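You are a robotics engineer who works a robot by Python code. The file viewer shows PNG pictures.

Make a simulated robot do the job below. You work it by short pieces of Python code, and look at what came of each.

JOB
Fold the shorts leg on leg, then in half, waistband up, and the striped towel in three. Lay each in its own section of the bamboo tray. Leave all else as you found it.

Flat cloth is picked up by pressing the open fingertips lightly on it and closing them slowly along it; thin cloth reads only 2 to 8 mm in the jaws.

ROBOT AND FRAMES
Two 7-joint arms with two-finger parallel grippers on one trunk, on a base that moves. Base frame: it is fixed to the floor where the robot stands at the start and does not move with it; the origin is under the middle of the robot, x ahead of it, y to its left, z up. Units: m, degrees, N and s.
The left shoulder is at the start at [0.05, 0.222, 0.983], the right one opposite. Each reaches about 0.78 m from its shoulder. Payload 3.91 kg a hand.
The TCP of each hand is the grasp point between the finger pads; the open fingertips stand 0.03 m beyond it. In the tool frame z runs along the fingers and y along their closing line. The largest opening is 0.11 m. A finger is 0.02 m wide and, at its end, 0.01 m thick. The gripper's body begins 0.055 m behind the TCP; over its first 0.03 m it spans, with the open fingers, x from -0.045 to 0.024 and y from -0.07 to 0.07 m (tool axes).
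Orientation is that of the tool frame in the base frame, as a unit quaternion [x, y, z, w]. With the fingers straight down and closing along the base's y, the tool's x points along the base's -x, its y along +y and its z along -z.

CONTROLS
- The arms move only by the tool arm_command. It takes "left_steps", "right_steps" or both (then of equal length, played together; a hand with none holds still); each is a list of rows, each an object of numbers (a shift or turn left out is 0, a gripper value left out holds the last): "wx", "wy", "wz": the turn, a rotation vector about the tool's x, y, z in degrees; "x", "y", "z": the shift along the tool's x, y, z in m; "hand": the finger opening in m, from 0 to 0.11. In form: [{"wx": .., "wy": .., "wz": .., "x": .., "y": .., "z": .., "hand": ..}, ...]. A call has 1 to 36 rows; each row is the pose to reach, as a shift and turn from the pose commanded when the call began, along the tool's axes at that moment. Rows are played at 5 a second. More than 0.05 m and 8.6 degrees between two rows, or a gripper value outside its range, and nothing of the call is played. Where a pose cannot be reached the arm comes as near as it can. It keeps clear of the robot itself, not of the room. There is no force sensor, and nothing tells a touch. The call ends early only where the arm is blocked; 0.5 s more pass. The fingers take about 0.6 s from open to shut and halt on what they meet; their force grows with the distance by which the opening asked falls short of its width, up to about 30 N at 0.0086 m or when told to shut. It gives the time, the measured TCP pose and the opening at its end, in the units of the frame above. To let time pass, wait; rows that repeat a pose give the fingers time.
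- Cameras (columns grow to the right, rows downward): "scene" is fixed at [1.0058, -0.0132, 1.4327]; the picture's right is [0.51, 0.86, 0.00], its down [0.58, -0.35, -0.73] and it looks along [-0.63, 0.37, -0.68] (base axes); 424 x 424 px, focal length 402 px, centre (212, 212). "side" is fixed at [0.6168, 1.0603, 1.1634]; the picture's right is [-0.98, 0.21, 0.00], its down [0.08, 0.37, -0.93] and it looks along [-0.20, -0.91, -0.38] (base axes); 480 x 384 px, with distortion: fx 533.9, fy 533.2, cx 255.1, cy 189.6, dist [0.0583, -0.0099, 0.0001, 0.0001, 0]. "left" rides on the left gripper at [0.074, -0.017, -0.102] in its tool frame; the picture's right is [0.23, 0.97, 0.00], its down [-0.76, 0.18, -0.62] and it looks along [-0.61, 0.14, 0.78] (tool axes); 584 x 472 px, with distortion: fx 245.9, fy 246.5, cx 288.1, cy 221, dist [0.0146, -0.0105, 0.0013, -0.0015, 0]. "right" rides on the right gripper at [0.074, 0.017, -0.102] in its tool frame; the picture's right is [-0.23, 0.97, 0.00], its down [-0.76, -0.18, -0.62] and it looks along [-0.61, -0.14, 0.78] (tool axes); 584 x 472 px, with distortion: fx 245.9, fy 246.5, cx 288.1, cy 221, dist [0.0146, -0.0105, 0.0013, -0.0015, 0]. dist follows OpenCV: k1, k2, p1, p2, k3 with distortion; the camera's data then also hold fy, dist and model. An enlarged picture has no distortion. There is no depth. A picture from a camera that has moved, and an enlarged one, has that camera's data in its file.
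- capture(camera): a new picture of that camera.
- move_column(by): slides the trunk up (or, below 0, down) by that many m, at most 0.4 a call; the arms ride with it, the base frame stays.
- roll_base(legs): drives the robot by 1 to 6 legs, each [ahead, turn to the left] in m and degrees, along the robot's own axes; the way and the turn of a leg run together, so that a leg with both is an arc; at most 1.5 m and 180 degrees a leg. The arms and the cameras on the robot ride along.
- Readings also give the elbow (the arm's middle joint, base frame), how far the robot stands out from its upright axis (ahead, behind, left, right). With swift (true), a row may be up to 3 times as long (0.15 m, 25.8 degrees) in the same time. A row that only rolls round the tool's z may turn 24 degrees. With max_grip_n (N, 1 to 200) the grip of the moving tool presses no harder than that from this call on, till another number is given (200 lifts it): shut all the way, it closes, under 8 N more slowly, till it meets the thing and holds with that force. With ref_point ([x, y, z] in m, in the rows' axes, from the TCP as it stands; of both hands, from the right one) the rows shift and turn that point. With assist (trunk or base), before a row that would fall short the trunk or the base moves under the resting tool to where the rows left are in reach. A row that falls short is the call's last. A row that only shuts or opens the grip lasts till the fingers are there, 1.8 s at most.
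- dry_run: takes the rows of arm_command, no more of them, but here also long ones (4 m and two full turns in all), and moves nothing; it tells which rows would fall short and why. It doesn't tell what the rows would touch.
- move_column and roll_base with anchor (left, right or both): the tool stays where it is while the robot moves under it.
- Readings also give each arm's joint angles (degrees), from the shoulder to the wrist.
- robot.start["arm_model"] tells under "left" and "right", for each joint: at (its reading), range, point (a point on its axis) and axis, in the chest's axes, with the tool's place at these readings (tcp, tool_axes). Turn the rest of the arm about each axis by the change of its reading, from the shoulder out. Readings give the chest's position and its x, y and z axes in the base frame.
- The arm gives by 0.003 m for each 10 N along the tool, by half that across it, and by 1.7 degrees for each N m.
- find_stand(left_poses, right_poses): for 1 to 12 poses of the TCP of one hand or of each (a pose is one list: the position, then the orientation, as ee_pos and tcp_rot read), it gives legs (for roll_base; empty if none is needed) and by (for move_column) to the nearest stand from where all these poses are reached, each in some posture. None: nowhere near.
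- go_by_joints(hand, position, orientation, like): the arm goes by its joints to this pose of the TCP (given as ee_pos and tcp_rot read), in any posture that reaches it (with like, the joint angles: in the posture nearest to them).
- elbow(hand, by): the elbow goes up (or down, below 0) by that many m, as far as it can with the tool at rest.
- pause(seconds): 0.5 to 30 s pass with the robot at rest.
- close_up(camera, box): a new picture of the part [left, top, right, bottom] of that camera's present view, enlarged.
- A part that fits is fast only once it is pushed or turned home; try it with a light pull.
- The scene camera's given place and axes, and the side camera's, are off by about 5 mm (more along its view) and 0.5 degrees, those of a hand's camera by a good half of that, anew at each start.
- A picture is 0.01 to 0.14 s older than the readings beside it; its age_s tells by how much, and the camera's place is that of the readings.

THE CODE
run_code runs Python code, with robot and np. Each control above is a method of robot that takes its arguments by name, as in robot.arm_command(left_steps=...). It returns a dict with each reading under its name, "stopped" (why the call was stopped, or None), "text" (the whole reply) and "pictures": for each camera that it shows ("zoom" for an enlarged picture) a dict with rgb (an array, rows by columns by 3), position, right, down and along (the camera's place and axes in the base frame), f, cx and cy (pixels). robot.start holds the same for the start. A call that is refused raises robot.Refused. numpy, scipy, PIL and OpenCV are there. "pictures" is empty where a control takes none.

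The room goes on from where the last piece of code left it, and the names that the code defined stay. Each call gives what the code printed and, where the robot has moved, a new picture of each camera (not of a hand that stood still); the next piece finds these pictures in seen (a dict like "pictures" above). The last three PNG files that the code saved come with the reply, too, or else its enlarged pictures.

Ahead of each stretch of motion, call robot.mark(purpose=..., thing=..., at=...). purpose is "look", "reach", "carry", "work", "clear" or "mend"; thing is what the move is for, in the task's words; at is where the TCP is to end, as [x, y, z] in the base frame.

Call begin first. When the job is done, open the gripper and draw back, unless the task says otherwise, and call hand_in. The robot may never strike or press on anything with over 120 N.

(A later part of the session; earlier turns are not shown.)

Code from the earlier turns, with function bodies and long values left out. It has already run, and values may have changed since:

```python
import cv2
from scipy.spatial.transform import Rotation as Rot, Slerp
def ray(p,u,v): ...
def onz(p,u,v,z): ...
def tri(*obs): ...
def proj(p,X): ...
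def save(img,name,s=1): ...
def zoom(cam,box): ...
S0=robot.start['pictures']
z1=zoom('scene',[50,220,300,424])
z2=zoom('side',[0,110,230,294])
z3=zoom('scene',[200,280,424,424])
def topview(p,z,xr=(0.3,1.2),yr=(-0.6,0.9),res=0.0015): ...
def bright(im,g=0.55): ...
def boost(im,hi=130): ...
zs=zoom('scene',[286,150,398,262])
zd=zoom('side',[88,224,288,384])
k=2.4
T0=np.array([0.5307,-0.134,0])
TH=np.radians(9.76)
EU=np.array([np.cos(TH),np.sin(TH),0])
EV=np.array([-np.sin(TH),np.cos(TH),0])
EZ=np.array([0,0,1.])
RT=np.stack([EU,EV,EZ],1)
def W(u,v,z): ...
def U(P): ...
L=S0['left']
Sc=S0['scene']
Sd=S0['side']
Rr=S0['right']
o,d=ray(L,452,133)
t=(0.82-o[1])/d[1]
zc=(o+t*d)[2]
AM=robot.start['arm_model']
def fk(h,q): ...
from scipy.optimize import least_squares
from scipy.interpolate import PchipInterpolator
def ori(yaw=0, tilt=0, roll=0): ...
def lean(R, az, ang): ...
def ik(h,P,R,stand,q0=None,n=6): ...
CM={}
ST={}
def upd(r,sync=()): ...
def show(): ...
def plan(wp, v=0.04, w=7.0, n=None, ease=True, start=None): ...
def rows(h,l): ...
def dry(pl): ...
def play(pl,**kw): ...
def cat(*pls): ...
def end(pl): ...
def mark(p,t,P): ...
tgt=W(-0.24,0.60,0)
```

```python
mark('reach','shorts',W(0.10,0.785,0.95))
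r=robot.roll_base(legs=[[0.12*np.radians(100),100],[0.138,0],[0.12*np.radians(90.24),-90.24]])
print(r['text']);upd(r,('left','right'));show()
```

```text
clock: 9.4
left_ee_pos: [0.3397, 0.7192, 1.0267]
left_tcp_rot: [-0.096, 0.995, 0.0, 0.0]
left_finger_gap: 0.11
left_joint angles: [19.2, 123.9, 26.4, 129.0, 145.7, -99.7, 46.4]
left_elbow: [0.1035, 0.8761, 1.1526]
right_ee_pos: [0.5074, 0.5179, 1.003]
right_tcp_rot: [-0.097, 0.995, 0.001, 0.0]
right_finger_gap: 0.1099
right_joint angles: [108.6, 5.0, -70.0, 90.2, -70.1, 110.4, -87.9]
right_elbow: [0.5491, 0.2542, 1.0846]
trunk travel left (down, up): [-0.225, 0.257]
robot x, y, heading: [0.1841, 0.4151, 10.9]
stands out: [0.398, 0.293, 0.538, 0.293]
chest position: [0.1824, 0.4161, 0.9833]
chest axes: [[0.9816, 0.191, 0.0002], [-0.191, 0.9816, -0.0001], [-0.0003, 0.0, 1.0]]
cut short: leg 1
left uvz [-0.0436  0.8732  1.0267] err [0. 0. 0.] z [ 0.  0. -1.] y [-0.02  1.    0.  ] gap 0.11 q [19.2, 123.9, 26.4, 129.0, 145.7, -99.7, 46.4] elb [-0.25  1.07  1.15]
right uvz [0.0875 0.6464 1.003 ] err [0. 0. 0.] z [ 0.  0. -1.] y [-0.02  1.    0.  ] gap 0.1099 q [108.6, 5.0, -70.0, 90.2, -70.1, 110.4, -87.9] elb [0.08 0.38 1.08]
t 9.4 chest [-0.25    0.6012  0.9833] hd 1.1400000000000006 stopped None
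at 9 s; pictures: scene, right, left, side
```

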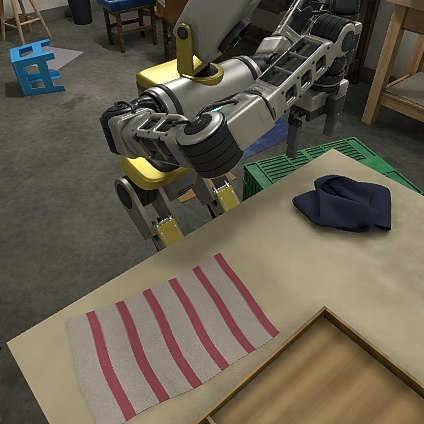

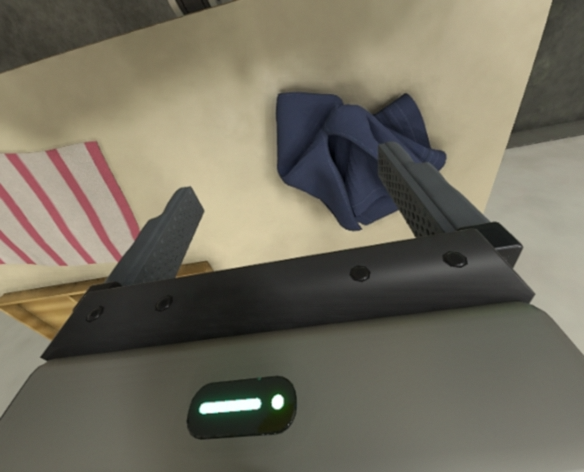

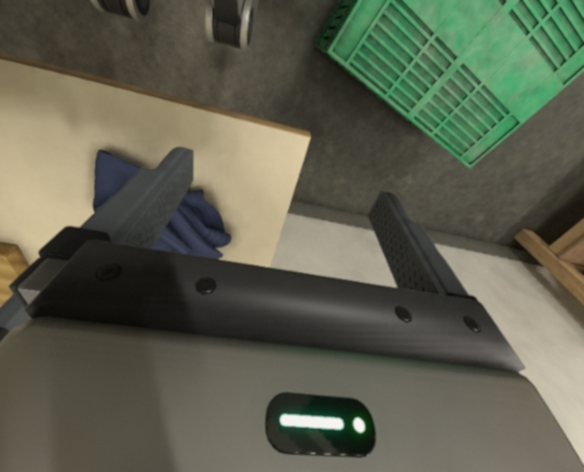

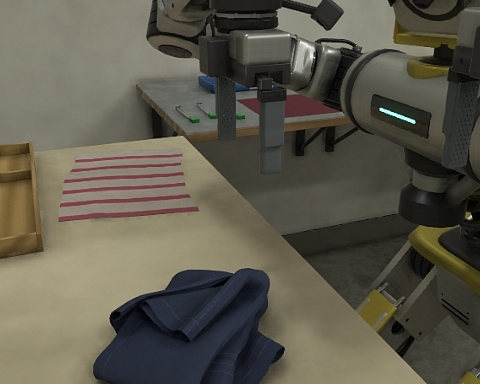

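```python
S1=dict(seen)
zr=zoom('right',[265,75,465,237]);zl=zoom('left',[85,135,245,265])
save(boost(zr['rgb'],130),'a.png',2);save(boost(zl['rgb'],130),'b.png',2)
d=np.abs(S1['side']['rgb'].astype(int)-S0['side']['rgb'].astype(int)).max(2)
save(np.hstack([S0['side']['rgb'][40:200,120:400],S1['side']['rgb'][40:200,120:400]]),'c.png',2.5)
```

```text
at 9 s; pictures: a.png, b.png, c.png
```

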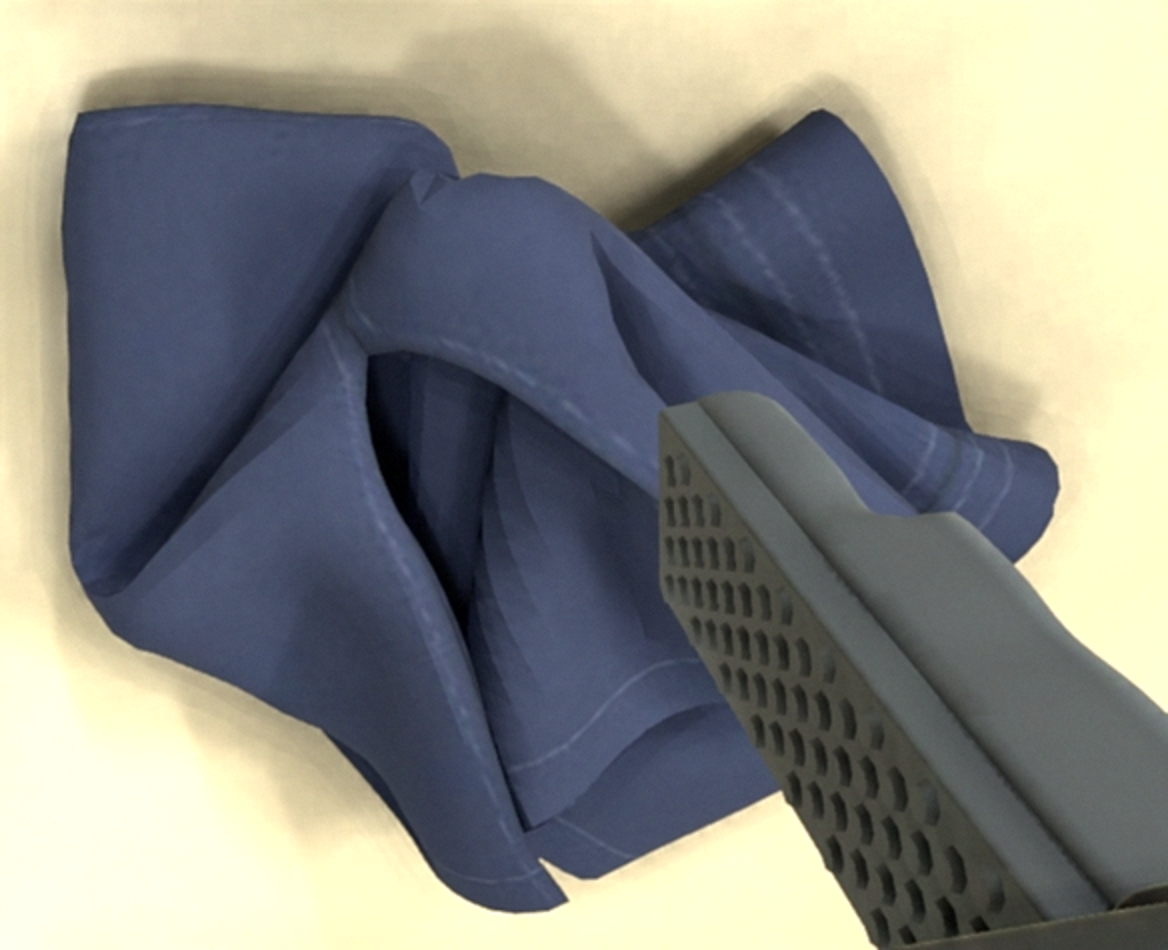

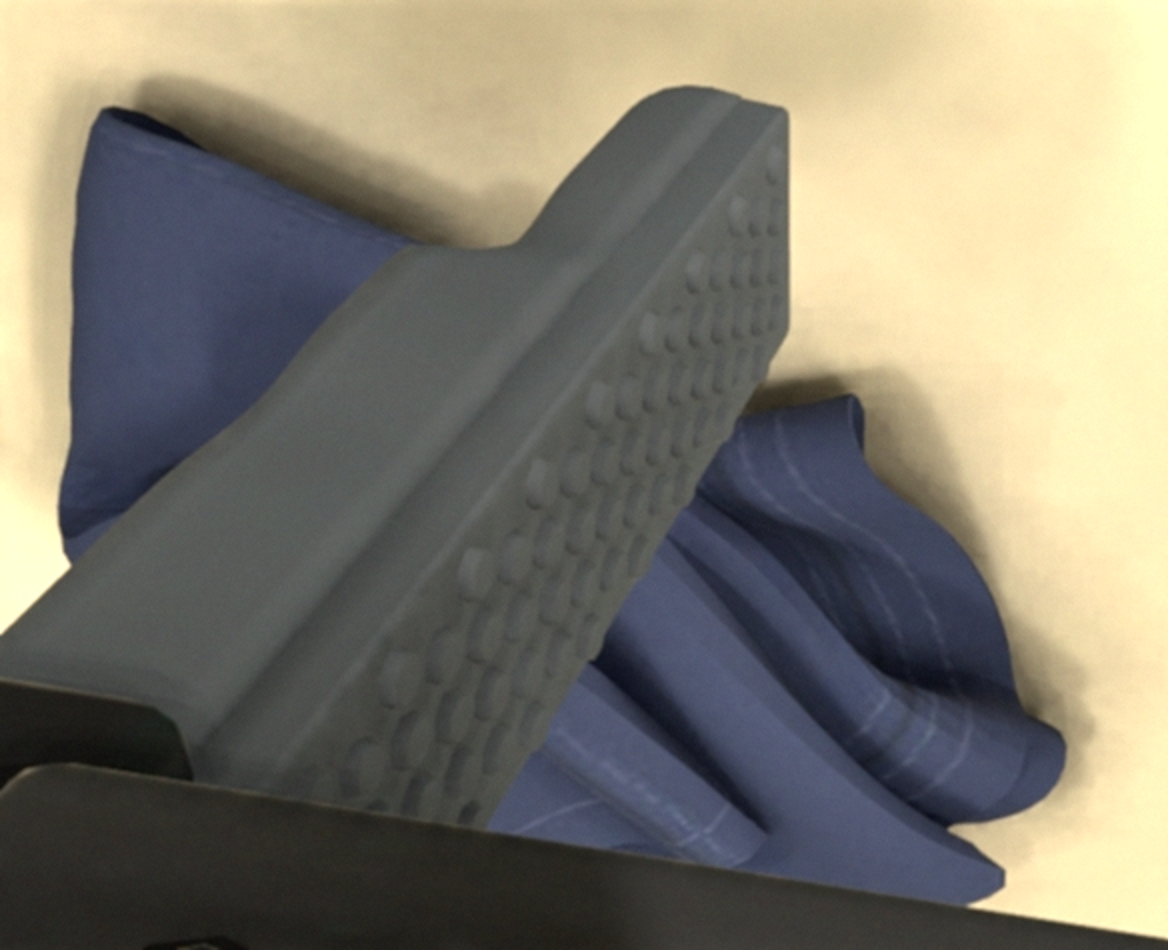

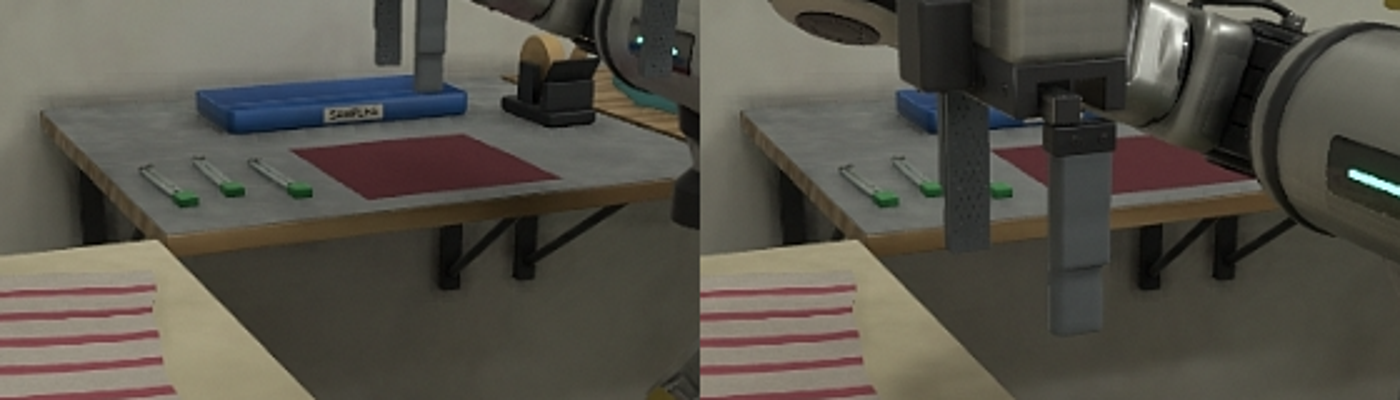

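```python
print('corner',[ (U(x),e) for x,e in [tri((zr,822/2,110/2),(zl,852/2,397/2),(zd,1128/k,712/k)),tri((zr,822/2,110/2),(zl,852/2,397/2))]])
print('stitch1',[(U(x),e) for x,e in [tri((zr,750/2,167/2),(zl,778/2,415/2),(zd,1045/k,668/k))]])
print('legB fold',[(U(x),e) for x,e in [tri((zr,78/2,114/2),(zl,105/2,110/2),(zs,57/k,455/k))]])
print('crotch',[(U(x),e) for x,e in [tri((zr,368/2,354/2),(zs,316/k,352/k))]])
print('wb fold',[(U(x),e) for x,e in [tri((zr,1055/2,475/2),(zl,1062/2,745/2))]])
zt=zoom('right',[60,120,160,200]);save(zt['rgb'],'a.png',1.5)
zc_=zoom('left',[270,100,350,165]);save(zc_['rgb'],'b.png',1.5)
zy=zoom('right',[0,240,230,360]);save(zy['rgb'],'c.png',2)
```

```text
corner [(array([0.0969, 0.7759, 0.8191]), [0.003, 0.004, 0.003]), (array([0.0985, 0.7775, 0.8134]), [0.0026, 0.0026])]
stitch1 [(array([0.1047, 0.7621, 0.8202]), [0.0033, 0.0037, 0.0044])]
legB fold [(array([0.0707, 0.6427, 0.8126]), [0.0022, 0.0028, 0.0006])]
crotch [(array([0.1106, 0.6862, 0.8486]), [0.0002, 0.0002])]
wb fold [(array([0.1798, 0.8298, 0.8178]), [0.0019, 0.0019])]
at 9 s; pictures: a.png, b.png, c.png
```

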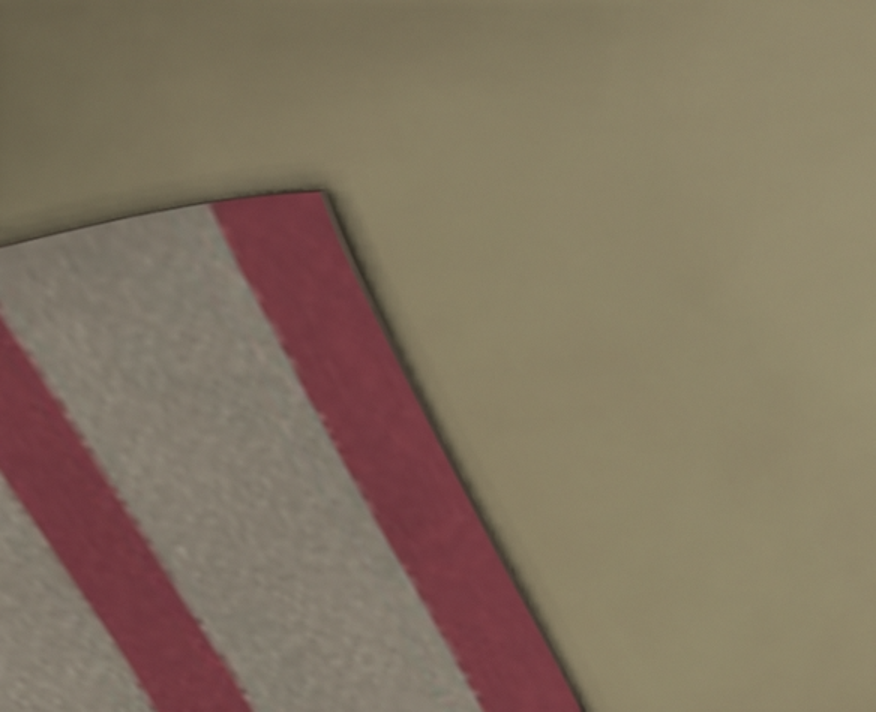

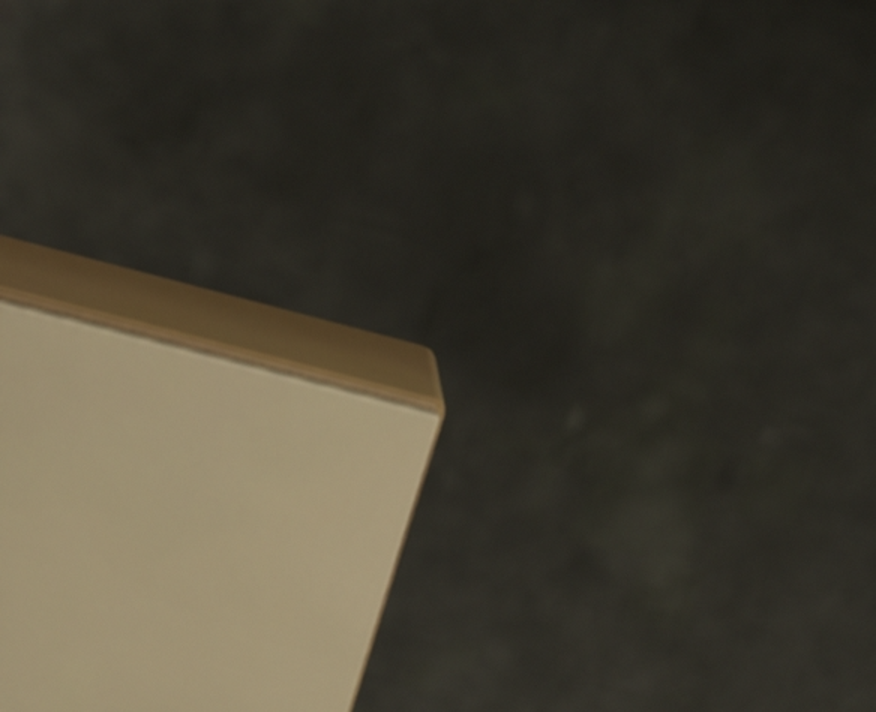

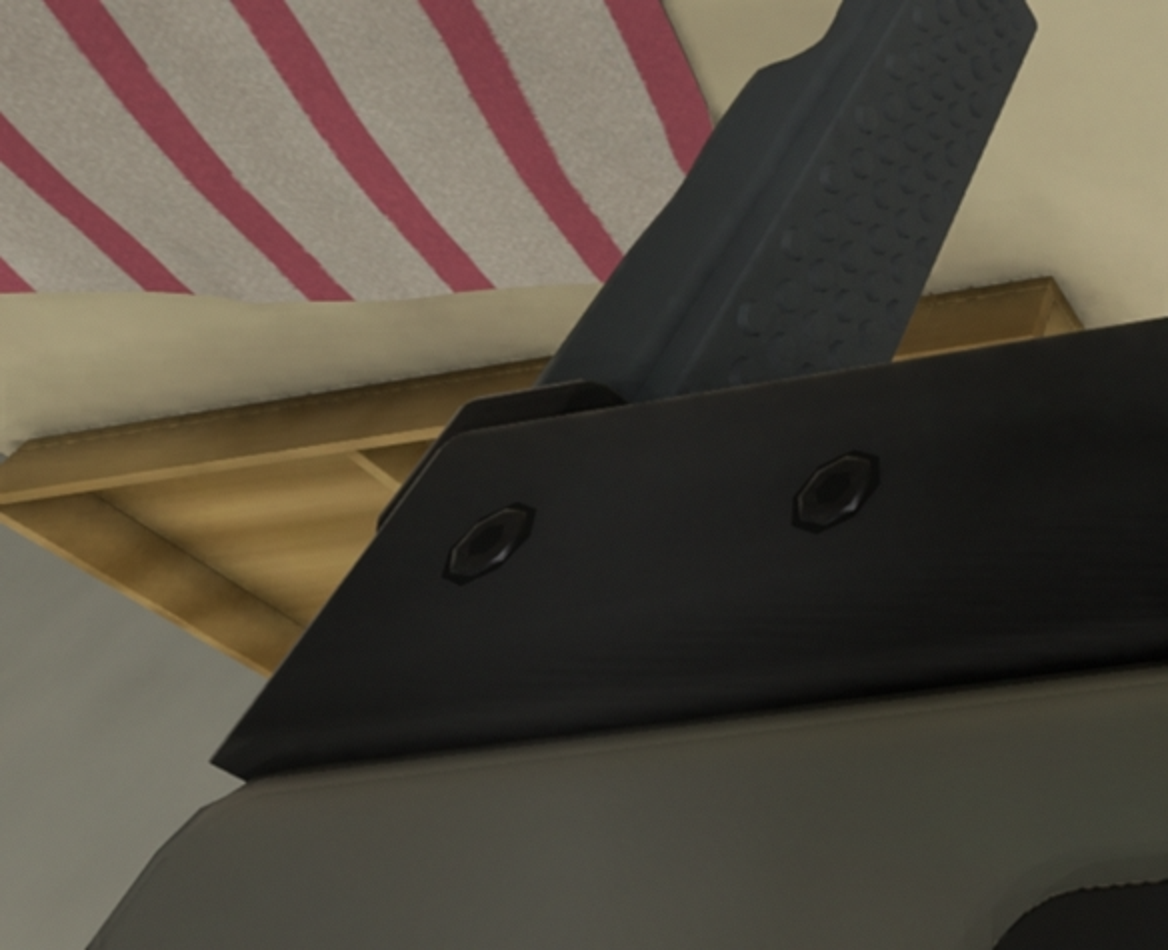

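```python
za=zoom('scene',[313,135,353,175]);zb=zoom('scene',[0,322,40,362]);zf=zoom('side',[200,100,300,180]);zg=zoom('scene',[275,100,345,170])
save(np.hstack([za['rgb'],zb['rgb'],zg['rgb']]),'a.png',1);save(bright(zf['rgb']),'b.png',2)
save(np.hstack([S0['right']['rgb'][200:280,190:420]]),'c.png',5)
```

```text
at 9 s; pictures: a.png, b.png, c.png
```

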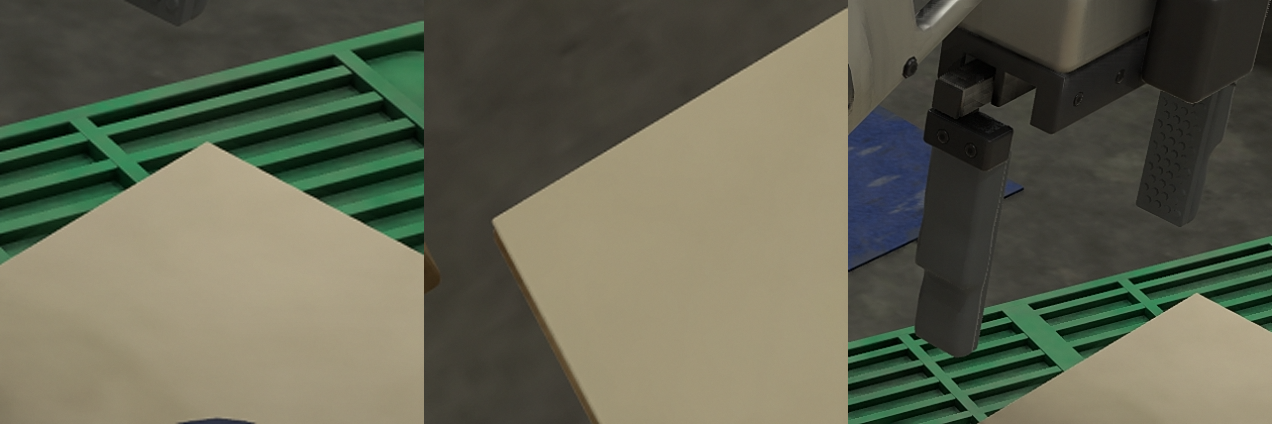

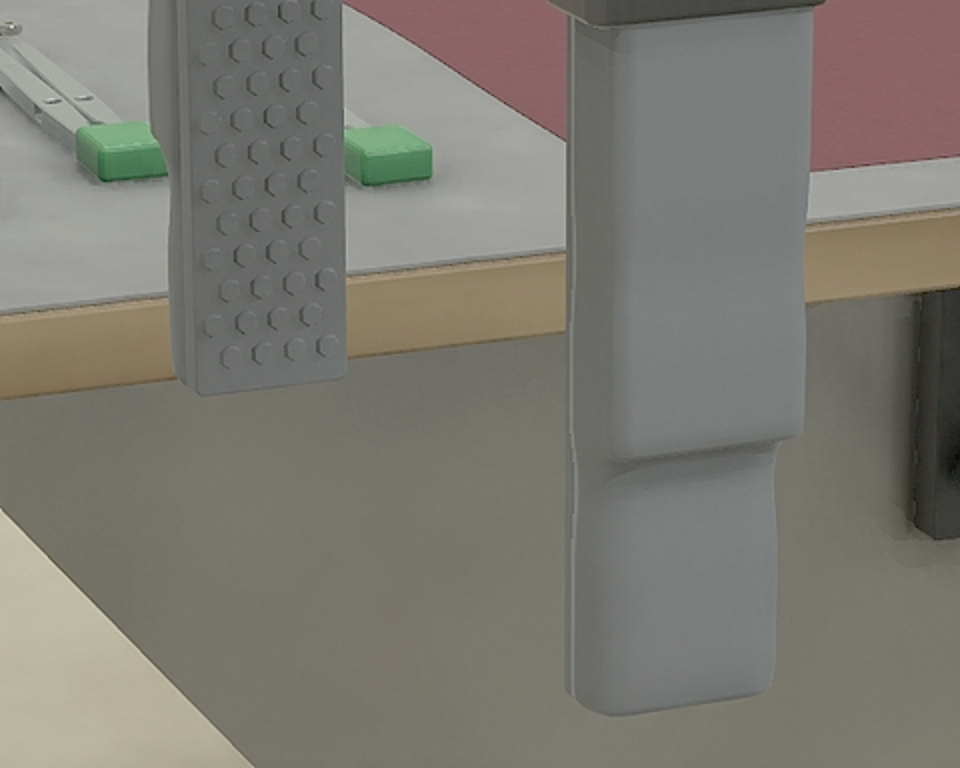

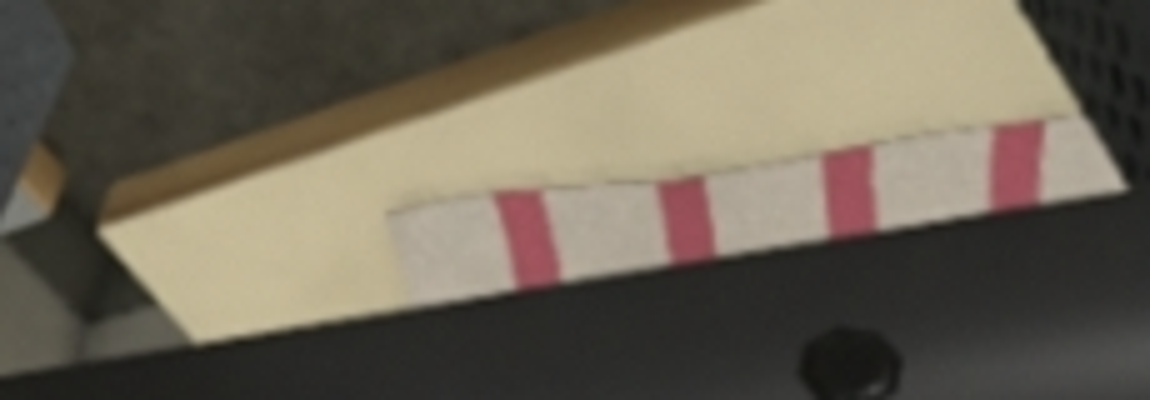

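```python
def adj(p,d):
    B=np.stack([p['right'],p['down'],p['along']],1)
    u_,s_,vt=np.linalg.svd(B);B=u_@vt
    Bn=B@Rot.from_rotvec(np.radians(d[3:])).as_matrix()
    q=dict(p);q['position']=p['position']+B@(d[:3]/1000);q['right'],q['down'],q['along']=Bn.T
    return q
R0r=S0['right'];R1r=S1['right'];L0=S0['left'];L1=S1['left']
OB={ # name: [(cam,pic,u,v)]
't1':[('scene',z1,577/2,267/2),('side',z2,820/2,421/2),('right',zt,326/1.5,191/1.5)],
't2':[('scene',z1,778/2,538/2),('side',z2,241/2,464/2)],
't3':[('scene',z1,54/2,503/2),('side',z2,745/2,160/2),('right',R0r,190+386/5,200+212/5)],
's1':[('scene',z1,152/2,462/2),('side',z2,752/2,194/2),('right',R0r,190+543/5,200+190/5)],
's2':[('scene',z1,292/2,817/2),('side',z2,307/2,220/2),('right',zy,46/2*0+0,0)][:2],
's4':[('scene',z1,608/2,650/2),('side',z2,257/2,351/2),('right',zy,354/2,301/2)],
's5':[('scene',z1,698/2,596/2),('side',z2,245/2,405/2),('right',zy,496/2,289/2)],
'cR':[('scene',zb,493-424,220),('side',z2,756/2,107/2),('right',R0r,190+98/5,200+230/5)],
'cL':[('scene',za,207,142),('left',zc_,443/1.5,413/1.5)],
'tray':[('scene',z3,473/2,401/2),('side',z2,168/2,514/2),('right',zy,1043/2,336/2)],
'trayb':[('side',z2,180/2,586/2),('right',zy,1052/2,277/2)],
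'hemA':[('scene',zs,790/k,365/k),('side',zd,530/k,615/k)],
'stB':[('scene',zs,785/k,522/k),('side',zd,255/k,447/k),('right',zr,535/2,880/2)],
'c1':[('right',zr,822/2,110/2),('left',zl,852/2,397/2),('side',zd,1128/k,712/k)],
'legB':[('right',zr,78/2,114/2),('left',zl,105/2,110/2),('scene',zs,57/k,455/k)],
'crotch':[('right',zr,368/2,354/2),('scene',zs,316/k,352/k)],
}
Pr=np.array(ST['right_ee_pos']);Rrr=Rot.from_quat(ST['right_tcp_rot']).as_matrix()
KN=[(Pr+Rrr@np.array([0,-0.055,0.03]),'side',zf,272/2,386/2),(Pr+Rrr@np.array([0,0.055,0.03]),'scene',zg,1160-848,215)]
for X,c,p,u_,v_ in KN: print(c,proj(p,X),u_,v_)
cams=['scene','side','left','right'];sig={'scene':[5,5,8,.5,.5,.5],'side':[5,5,8,.5,.5,.5],'left':[3,3,4,.3,.3,.3],'right':[3,3,4,.3,.3,.3]}
def BA():
    names=list(OB);X0=np.array([tri(*[o[1:] for o in OB[n]])[0] for n in names])
    flat={'t1':.002,'t2':.002,'t3':.002,'s1':.002,'s2':.002,'s4':.002,'s5':.002,'cR':0,'cL':0,'trayb':0}
    def res(x):
        D={c:x[6*i:6*i+6] for i,c in enumerate(cams)};zt_=x[24];X=x[25:].reshape(-1,3);r=[]
        for c in cams: r+=list(D[c]/sig[c])
        def e(c,p,P,u,v,s):
            o,d=ray(adj(p,D[c]),u,v);return list(np.cross(P-o,d)/s)
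        for n,P in zip(names,X):
            for c,p,u,v in OB[n]: r+=e(c,p,P,u,v,0.0012 if c in('scene','side') else 0.002)
            if n in flat: r.append((P[2]-zt_-flat[n])/0.001)
        for P,c,p,u,v in KN: r+=e(c,p,P,u,v,0.0012)
        return np.array(r)
    s=least_squares(res,np.r_[np.zeros(24),0.81,X0.ravel()],x_scale=np.r_[np.tile([3,3,3,.3,.3,.3],4),np.full(1+X0.size,.003)])
    cov=np.linalg.inv(s.jac.T@s.jac)
    print('cost',s.cost,'zt',s.x[24],'+-',cov[24,24]**.5)
    for n,P in zip(names,s.x[25:].reshape(-1,3)): print(n,U(P))
    return {c:s.x[6*i:6*i+6] for i,c in enumerate(cams)}
DC=BA();print(DC)
```

```text
side [[135.5028 226.1298]] 136.0 193.0
scene [[314.3964 211.105 ]] 312 215
cost 146.63341653392166 zt 0.806834139317818 +- 0.0015273727004293505
t1 [0.0776 0.4158 0.8079]
t2 [0.279  0.3678 0.8079]
t3 [0.019  0.0989 0.8091]
s1 [0.0296 0.1494 0.8087]
s2 [0.2314 0.106  0.8089]
s4 [0.2648 0.259  0.8091]
s5 [0.2727 0.3102 0.8087]
cR [-0.0114  0.0067  0.8076]
cL [-0.0066  0.9075  0.8064]
tray [0.3043 0.4589 0.8302]
trayb [0.3035 0.466  0.8081]
hemA [0.1964 0.7637 0.8589]
stB [0.2284 0.7082 0.8624]
c1 [0.0998 0.7732 0.8171]
legB [0.0726 0.6421 0.8188]
crotch [0.1128 0.685  0.8545]
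{'scene': array([-8.1687, -1.8118,  5.3441,  0.2135,  0.6588,  0.4747]), 'side': array([-2.479 ,  6.4231, 14.3091, -0.0565,  0.2635,  0.2983]), 'left': array([-3.7178,  0.6965,  0.1522, -0.034 , -0.2406, -0.0326]), 'right': array([-3.7173,  1.8214, 13.4892,  0.3315,  1.3685, -0.2631])}
at 9 s; pictures: none, as the robot has not moved
```

```python
def BA(verbose=True):
    names=list(OB);X0=np.array([tri(*[o[1:] for o in OB[n]])[0] for n in names])
    flat={'t1':.002,'t2':.002,'t3':.002,'s1':.002,'s2':.002,'s4':.002,'s5':.002,'cR':0,'cL':0,'trayb':0}
    def res(x,rep=False):
        D={c:x[6*i:6*i+6] for i,c in enumerate(cams)};zt_=x[24];X=x[25:].reshape(-1,3);r=[]
        for c in cams: r+=list(D[c]/sig[c])
        def e(c,p,P,u,v,s,n):
            o,d=ray(adj(p,D[c]),u,v);a=np.cross(P-o,d)/s;m=np.linalg.norm(a)
            if rep and m>1.3: print('  res',n,c,round(m*s*1000,1))
            return list(a*np.sqrt(np.log1p(m*m/2)*2)/max(m,1e-9))
        for n,P in zip(names,X):
            for c,p,u,v in OB[n]: r+=e(c,p,P,u,v,0.001 if c in('scene','side') else 0.0015,n)
            if n in flat: r.append((P[2]-zt_-flat[n])/0.001)
        for P,c,p,u,v in KN: r+=e(c,p,P,u,v,0.0015,'kn')
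        return np.array(r)
    s=least_squares(res,np.r_[np.zeros(24),0.81,X0.ravel()],x_scale=np.r_[np.tile([3,3,3,.3,.3,.3],4),np.full(1+X0.size,.003)])
    cov=np.linalg.inv(s.jac.T@s.jac);res(s.x,True)
    print('cost',s.cost,'zt',s.x[24],'+-',cov[24,24]**.5)
    if verbose:
        for n,P in zip(names,s.x[25:].reshape(-1,3)): print(n,U(P))
    return {c:s.x[6*i:6*i+6] for i,c in enumerate(cams)}
DC=BA();print(DC)
```

```text
res s4 right 37.7
  res s5 scene 50.2
  res s5 side 22.5
  res tray right 2.3
cost 24.035610983693214 zt 0.8000095574621033 +- 0.0016823201093616286
t1 [0.0777 0.41   0.8019]
t2 [0.2855 0.3668 0.8018]
t3 [0.0234 0.0893 0.8022]
s1 [0.0339 0.1414 0.802 ]
s2 [0.2399 0.0998 0.8019]
s4 [0.2731 0.2587 0.8019]
s5 [0.2728 0.2597 0.802 ]
cR [-0.0073 -0.0063  0.8002]
cL [-0.0113  0.9098  0.8   ]
tray [0.3102 0.4552 0.8273]
trayb [0.31   0.4536 0.8002]
hemA [0.1968 0.7654 0.8559]
stB [0.2304 0.7093 0.8599]
c1 [0.0975 0.7759 0.8144]
legB [0.0707 0.6425 0.8125]
crotch [0.1117 0.687  0.8491]
{'scene': array([-0.7051,  0.1083, -8.8301, -0.0317, -0.0019, -0.0605]), 'side': array([ 2.4252,  1.8729,  2.0457, -0.5001, -0.1743, -0.194 ]), 'left': array([-1.8099, -2.3633, -0.0108,  0.1346, -0.0655, -0.0496]), 'right': array([ 0.8756,  0.4096,  1.9566,  0.0426, -0.0021,  0.0788])}
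at 9 s; pictures: none, as the robot has not moved
```

```python
OB['s4'][2]=('right',zy,496/2,289/2);OB['s5']=OB['s5'][:2]
DC=BA();print(DC)
ZT=0.800
def cal(c,p): return adj(p,DC[c])
def Z(c,box): return cal(c,zoom(c,box))
def tv(p,z,ur=(-0.05,0.6),vr=(-0.05,0.95),res=0.001,step=0.05,hi=None):
    us=np.arange(ur[1],ur[0],-res);vs=np.arange(vr[1],vr[0],-res)
    A,B=np.meshgrid(us,vs,indexing='ij')
    P=T0+A.reshape(-1,1)*EU+B.reshape(-1,1)*EV+z*EZ
    uv=proj(p,P).astype(np.float32);uv[((P-p['position'])@p['along'])<=0.02]=-10
    im=np.ascontiguousarray(cv2.remap(p['rgb'],uv[:,0].reshape(A.shape),uv[:,1].reshape(A.shape),cv2.INTER_CUBIC))
    if hi: im=boost(im,hi)
    ov=im.copy()
    for x in np.arange(np.ceil(ur[0]/step)*step,ur[1],step):
        r=int(round((ur[1]-x)/res));cv2.line(ov,(0,r),(im.shape[1],r),(0,255,255),1)
        for a in(im,ov):cv2.putText(a,f'{x:.2f}',(2,r-2),0,0.42,(255,0,0),1)
    for y in np.arange(np.ceil(vr[0]/step)*step,vr[1],step):
        c=int(round((vr[1]-y)/res));cv2.line(ov,(c,0),(c,im.shape[0]),(0,255,255),1)
        for a in(im,ov):cv2.putText(a,f'{y:.2f}',(c+2,12),0,0.42,(255,0,0),1)
    return cv2.addWeighted(im,0.75,ov,0.25,0)
save(np.hstack([tv(cal(c,p),0.813,(0.03,0.3),(0.6,0.88),0.0005,0.02,130) for c,p in(('right',zr),('left',zl),('side',zd))]),'a.png')
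```

```text
res tray right 2.2
cost 5.678534777288863 zt 0.7998032192348976 +- 0.0016169574767498074
t1 [0.0778 0.4099 0.8017]
t2 [0.2857 0.3668 0.8016]
t3 [0.0235 0.0891 0.802 ]
s1 [0.0341 0.1413 0.8018]
s2 [0.2402 0.0997 0.8018]
s4 [0.2733 0.2587 0.8018]
s5 [0.2814 0.3123 0.8016]
cR [-0.0071 -0.0065  0.8   ]
cL [-0.0113  0.9099  0.7998]
tray [0.3104 0.4552 0.8273]
trayb [0.3103 0.4533 0.8   ]
hemA [0.1968 0.7654 0.8558]
stB [0.2304 0.7093 0.8599]
c1 [0.0974 0.7759 0.8143]
legB [0.0707 0.6425 0.8123]
crotch [0.1117 0.687  0.849 ]
{'scene': array([-0.6847,  0.0385, -9.0325, -0.0481, -0.0052, -0.0824]), 'side': array([ 2.5642,  1.6926,  1.6729, -0.5177, -0.189 , -0.1969]), 'left': array([-1.7687, -2.4115, -0.0277,  0.1377, -0.0619, -0.0516]), 'right': array([ 0.9667,  0.3714,  1.8481,  0.0301, -0.0221,  0.0677])}
at 9 s; pictures: a.png
```

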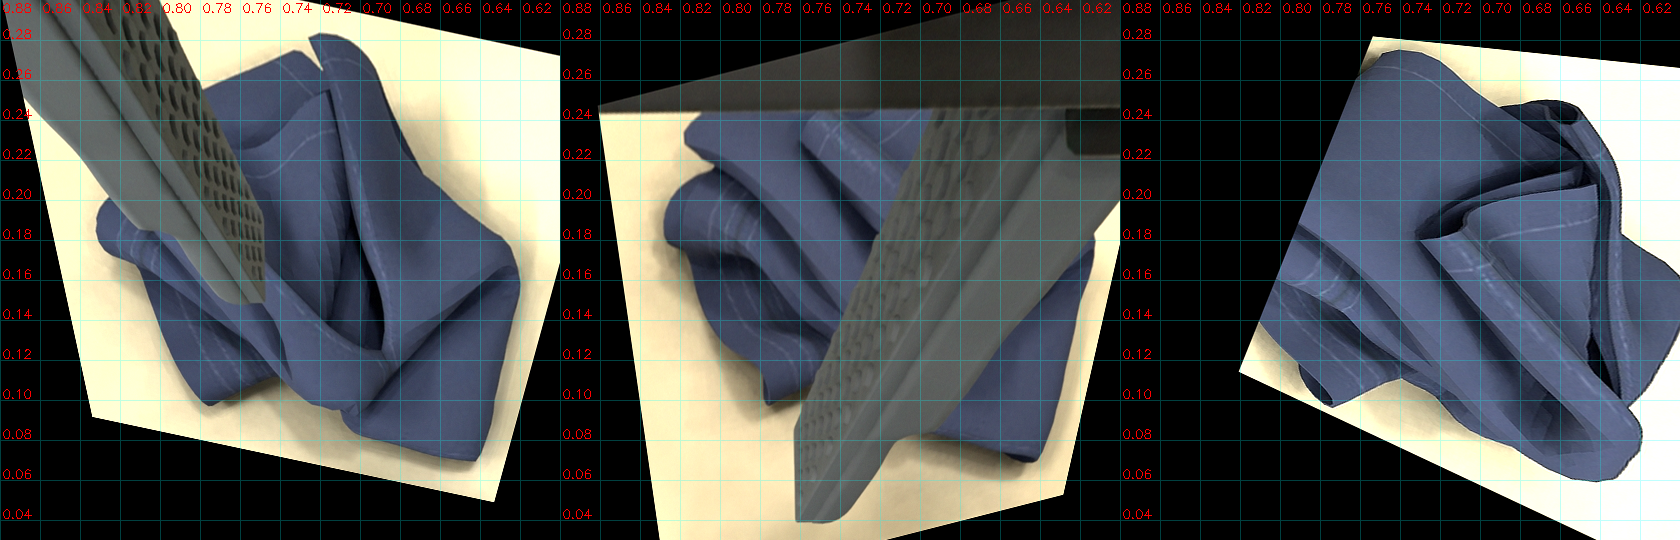

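```python
def dirv(az): return np.cos(np.radians(az))*EU+np.sin(np.radians(az))*EV
c1=W(0.097,0.777,0)
G1=c1+0.008*dirv(27)+0.012*dirv(-63)
R1=ori(-63)
pl=plan({'right':[(G1+EZ*0.895,R1,0.048)]})
dry(pl)
mark('reach','shorts',G1+EZ*0.83)
play(pl);show()
z=Z('right',[170,60,430,270]);save(boost(z['rgb'],150),'a.png',1.6)
tip=[G1+EZ*0.8+R1@np.array([sx*0.01,sy,0]) for sy in(-0.034,-0.024,0.024,0.034) for sx in(-1,1)]
im=boost(z['rgb'],150).copy()
for p in proj(z,np.array(tip)+EZ*0.004): cv2.circle(im,tuple(int(a) for a in p),3,(255,0,0),-1)
save(im,'a.png',1.6)
```

```text
12 rows: every row is in reach
left uvz [-0.0432  0.8732  1.0267] err [ 0.0004 -0.0001  0.    ] z [ 0.  0. -1.] y [-0.02  1.    0.  ] gap 0.11 q [19.2, 123.9, 26.4, 129.0, 145.7, -99.7, 46.4] elb [-0.25  1.07  1.15]
right uvz [0.1125 0.7705 0.8942] err [ 0.003   0.0005 -0.0008] z [-0. -0. -1.] y [ 0.89  0.45 -0.  ] gap 0.0483 q [110.9, -16.0, -93.7, 68.1, -67.7, 89.2, -32.5] elb [0.06 0.49 1.08]
t 12.3 chest [-0.2497  0.6011  0.9832] hd 1.1400000000000006 stopped None
at 12 s; pictures: scene, right, side, a.png
```

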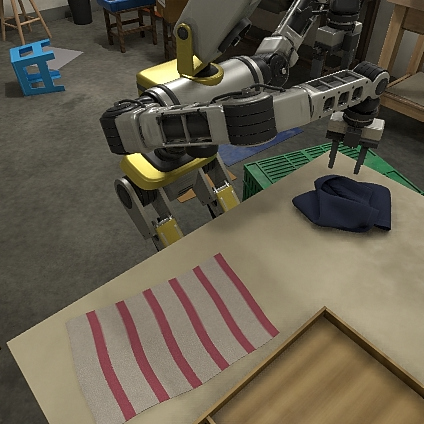

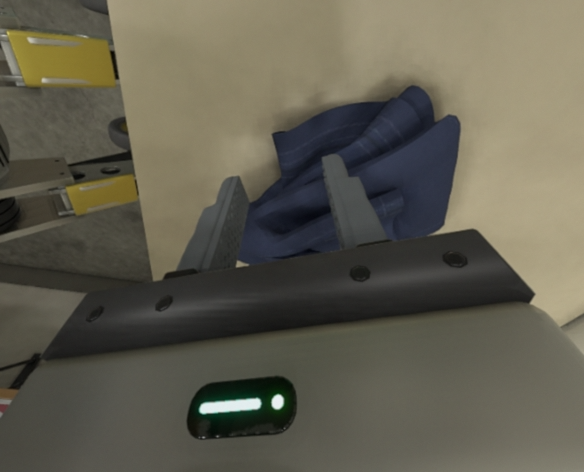

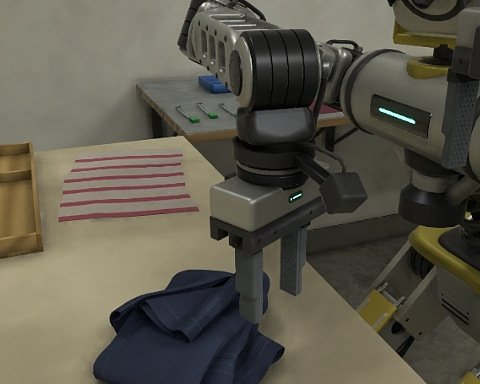

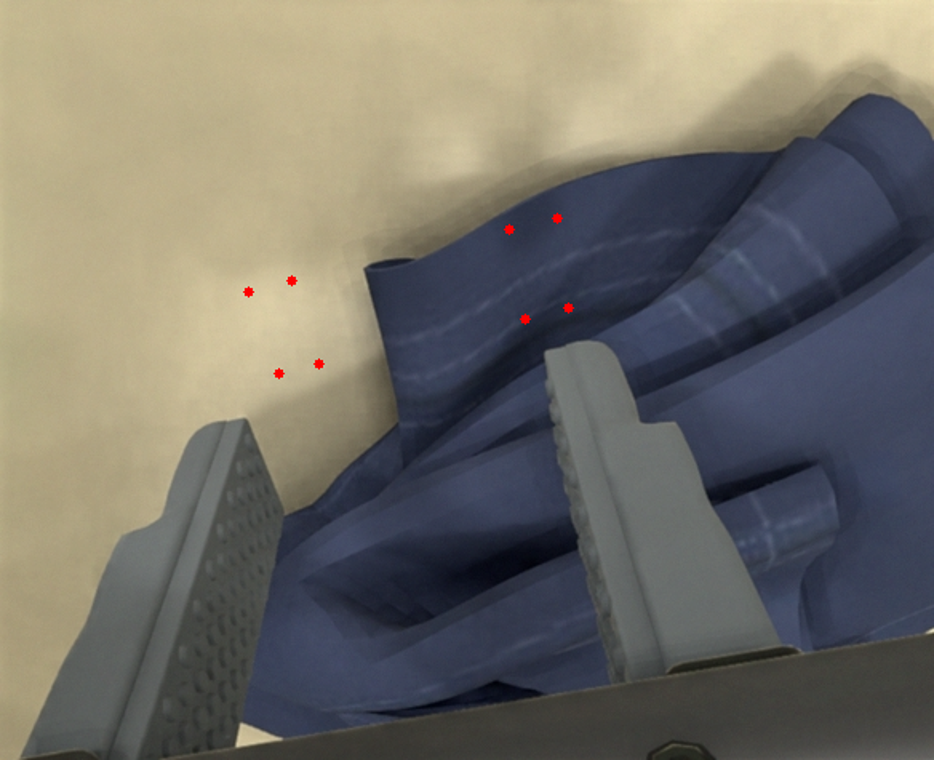

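```python
G1=G1+0.001*dirv(27)+0.001*dirv(-63)
pl=plan({'right':[(G1+EZ*0.831,R1,0.048)]},v=0.018)
play(pl);show()
z=Z('right',[170,60,430,270]);save(boost(z['rgb'],150),'a.png',1.4)
z=Z('side',[200,284,325,384]);save(boost(z['rgb'],170),'b.png',1.6)
```

```text
left uvz [-0.0439  0.8728  1.0271] err [-0.0003 -0.0005  0.0004] z [ 0.  0. -1.] y [-0.02  1.    0.  ] gap 0.11 q [19.2, 123.9, 26.3, 129.0, 145.7, -99.7, 46.4] elb [-0.25  1.07  1.15]
right uvz [0.1128 0.7696 0.8335] err [0.0019 0.0001 0.0025] z [ 0.01 -0.   -1.  ] y [0.89 0.45 0.01] gap 0.048 q [105.2, -15.8, -98.8, 71.6, -72.2, 82.8, -30.6] elb [0.07 0.49 1.05]
t 13.6 chest [-0.2503  0.6008  0.9835] hd 1.1400000000000006 stopped None
at 14 s; pictures: scene, right, side, a.png, b.png
```

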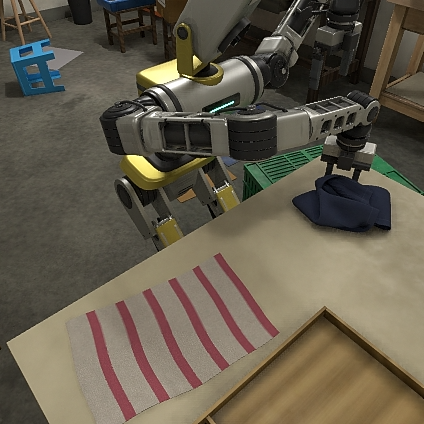

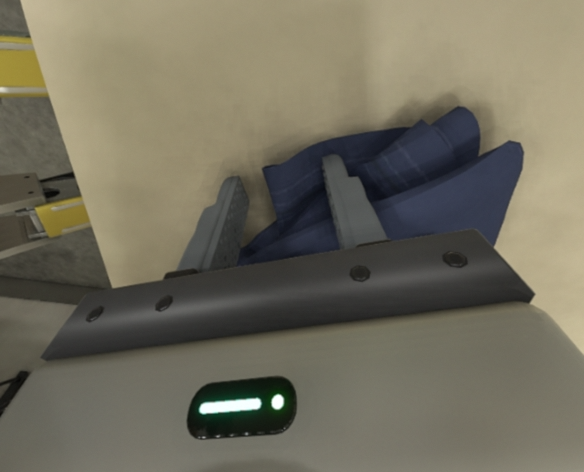

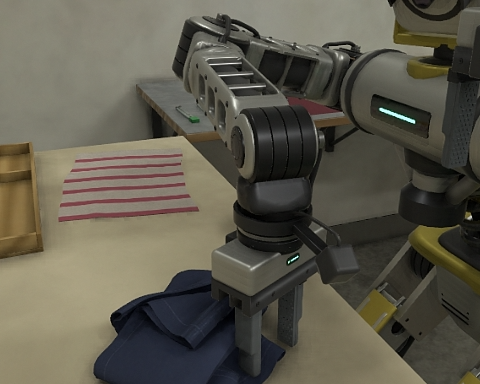

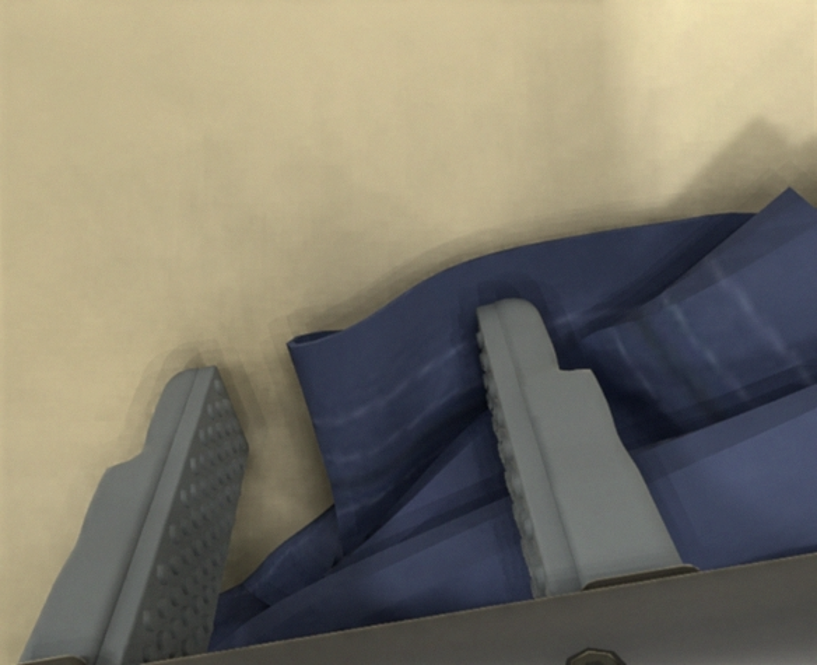

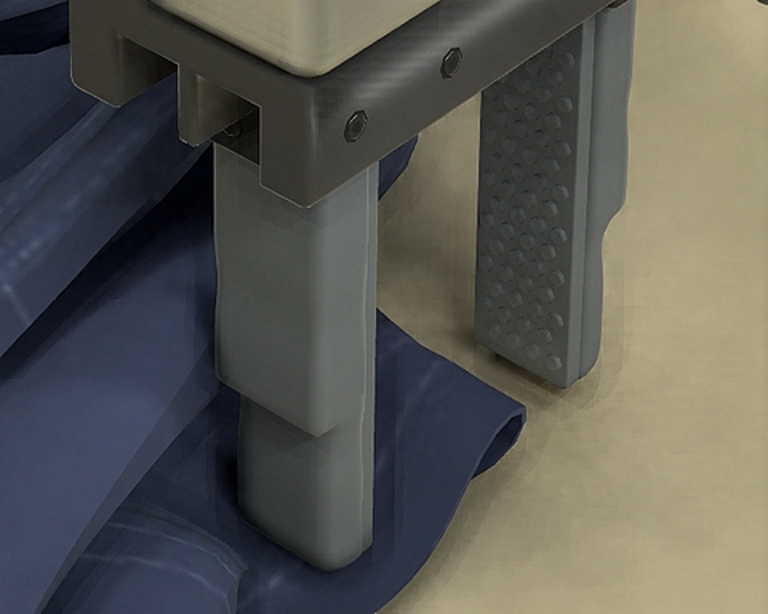

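```python
def closing(hs,n=6,shift=None,g1=0.0):
    out={}
    for h in hs:
        P,R,g=CM[h];s=np.zeros(3) if shift is None else shift[h]
        out[h]=[[P+s*(i+1)/n,R,g+(g1-g)*(i+1)/n] for i in range(n)]
        out[h]+= [out[h][-1]]
    return out
mark('work','shorts',G1+EZ*0.88)
pl=closing(['right'],6,{'right':-0.002*dirv(-63)})
pl=cat(pl,plan({'right':[(G1+EZ*0.885,R1,0)]},v=0.02,start=end(pl)))
play(pl);show()
z=Z('right',[170,60,430,270]);save(boost(z['rgb'],150),'a.png',1.4)
z=Z('side',[170,254,332,384]);save(boost(z['rgb'],170),'b.png',1.8)
```

```text
left uvz [-0.0432  0.8732  1.0268] err [ 0.0004 -0.0001  0.0001] z [ 0.  0. -1.] y [-0.02  1.    0.  ] gap 0.11 q [19.2, 124.0, 26.4, 129.0, 145.7, -99.7, 46.4] elb [-0.25  1.07  1.15]
right uvz [0.1115 0.7695 0.8836] err [ 0.0005  0.     -0.0014] z [ 0.  0. -1.] y [0.89 0.45 0.  ] gap 0.008 q [109.7, -15.3, -94.1, 69.8, -69.0, 87.9, -31.6] elb [0.07 0.48 1.08]
t 22.2 chest [-0.2496  0.6011  0.9832] hd 1.1400000000000006 stopped None
at 22 s; pictures: scene, right, side, a.png, b.png
```

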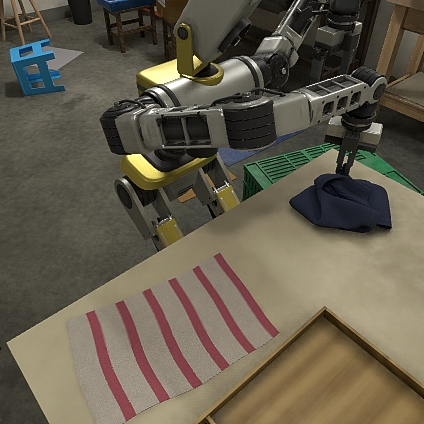

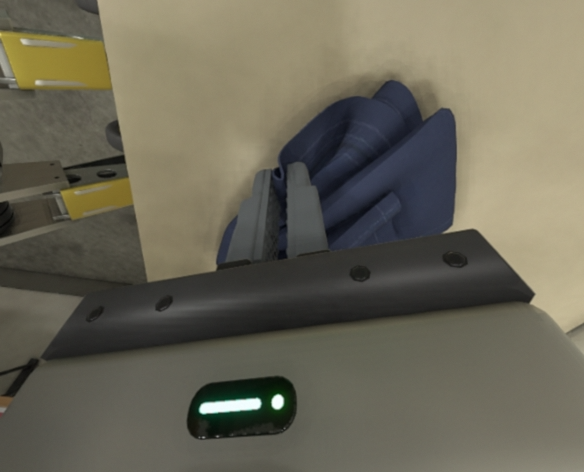

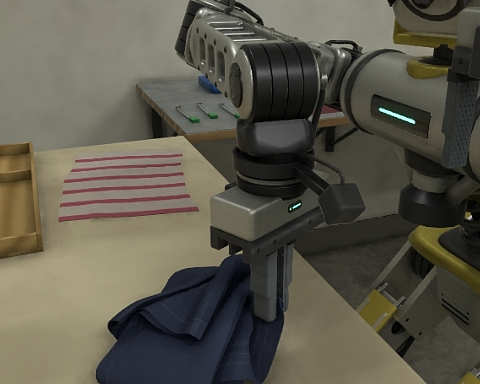

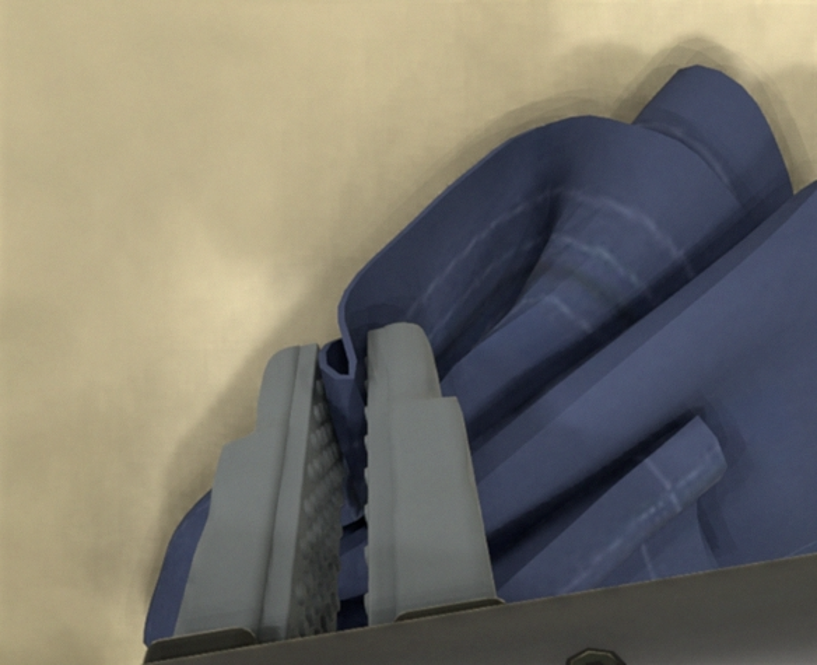

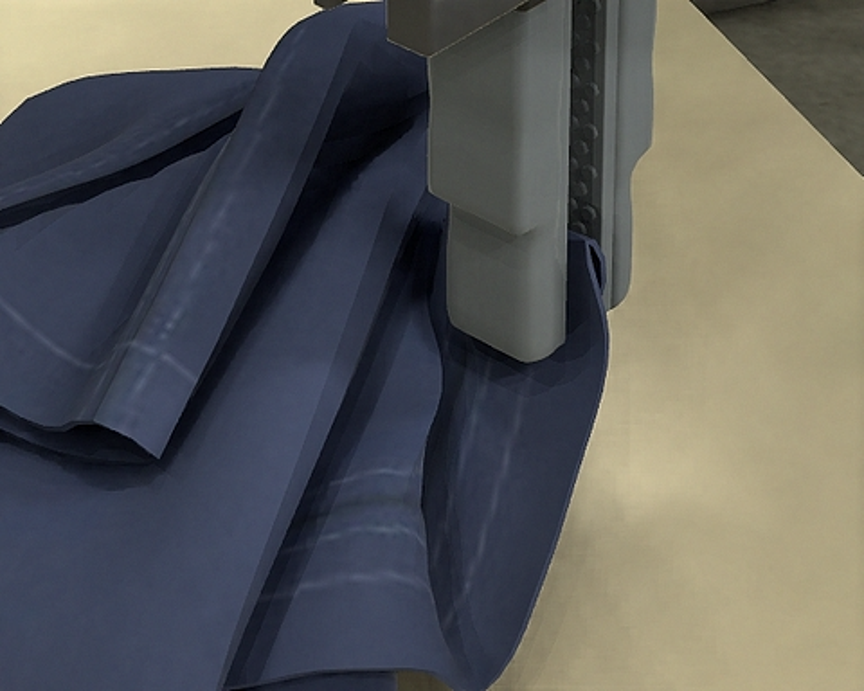

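```python
PH=W(0.20,0.62,1.25)
mark('work','shorts',PH)
r=robot.move_column(by=0.2);upd(r,('left','right'));show()
RH=ori(-90,-40)
pl=plan({'right':[(PH,RH,0)]},v=0.035)
r=dry(pl)
if 'every row' in r['text']:
    play(pl);show()
```

```text
left uvz [-0.0437  0.8749  1.2264] err [0. 0. 0.] z [ 0.  0. -1.] y [-0.02  1.    0.  ] gap 0.11 q [19.2, 123.9, 26.2, 129.1, 145.6, -99.5, 46.4] elb [-0.25  1.06  1.35]
right uvz [0.1107 0.769  1.0815] err [0. 0. 0.] z [ 0.  0. -1.] y [0.89 0.45 0.  ] gap 0.0081 q [110.4, -15.5, -95.2, 69.8, -67.9, 87.1, -31.9] elb [0.07 0.48 1.28]
t 25.5 chest [-0.2486  0.6006  1.1831] hd 1.1400000000000006 stopped None
9 rows: every row is in reach
left uvz [-0.0437  0.875   1.2269] err [0.     0.0001 0.0005] z [ 0.  0. -1.] y [-0.02  1.    0.  ] gap 0.11 q [19.2, 124.0, 26.3, 129.0, 145.6, -99.6, 46.4] elb [-0.25  1.06  1.35]
right uvz [0.201  0.619  1.2518] err [ 0.001  -0.001   0.0018] z [-0.    0.65 -0.76] y [ 1. -0. -0.] gap 0.0083 q [109.3, 26.1, -76.6, 82.6, -56.7, 77.0, -25.0] elb [0.07 0.27 1.28]
t 28.7 chest [-0.2486  0.6008  1.1831] hd 1.1400000000000006 stopped None
at 29 s; pictures: scene, right, left, side
```

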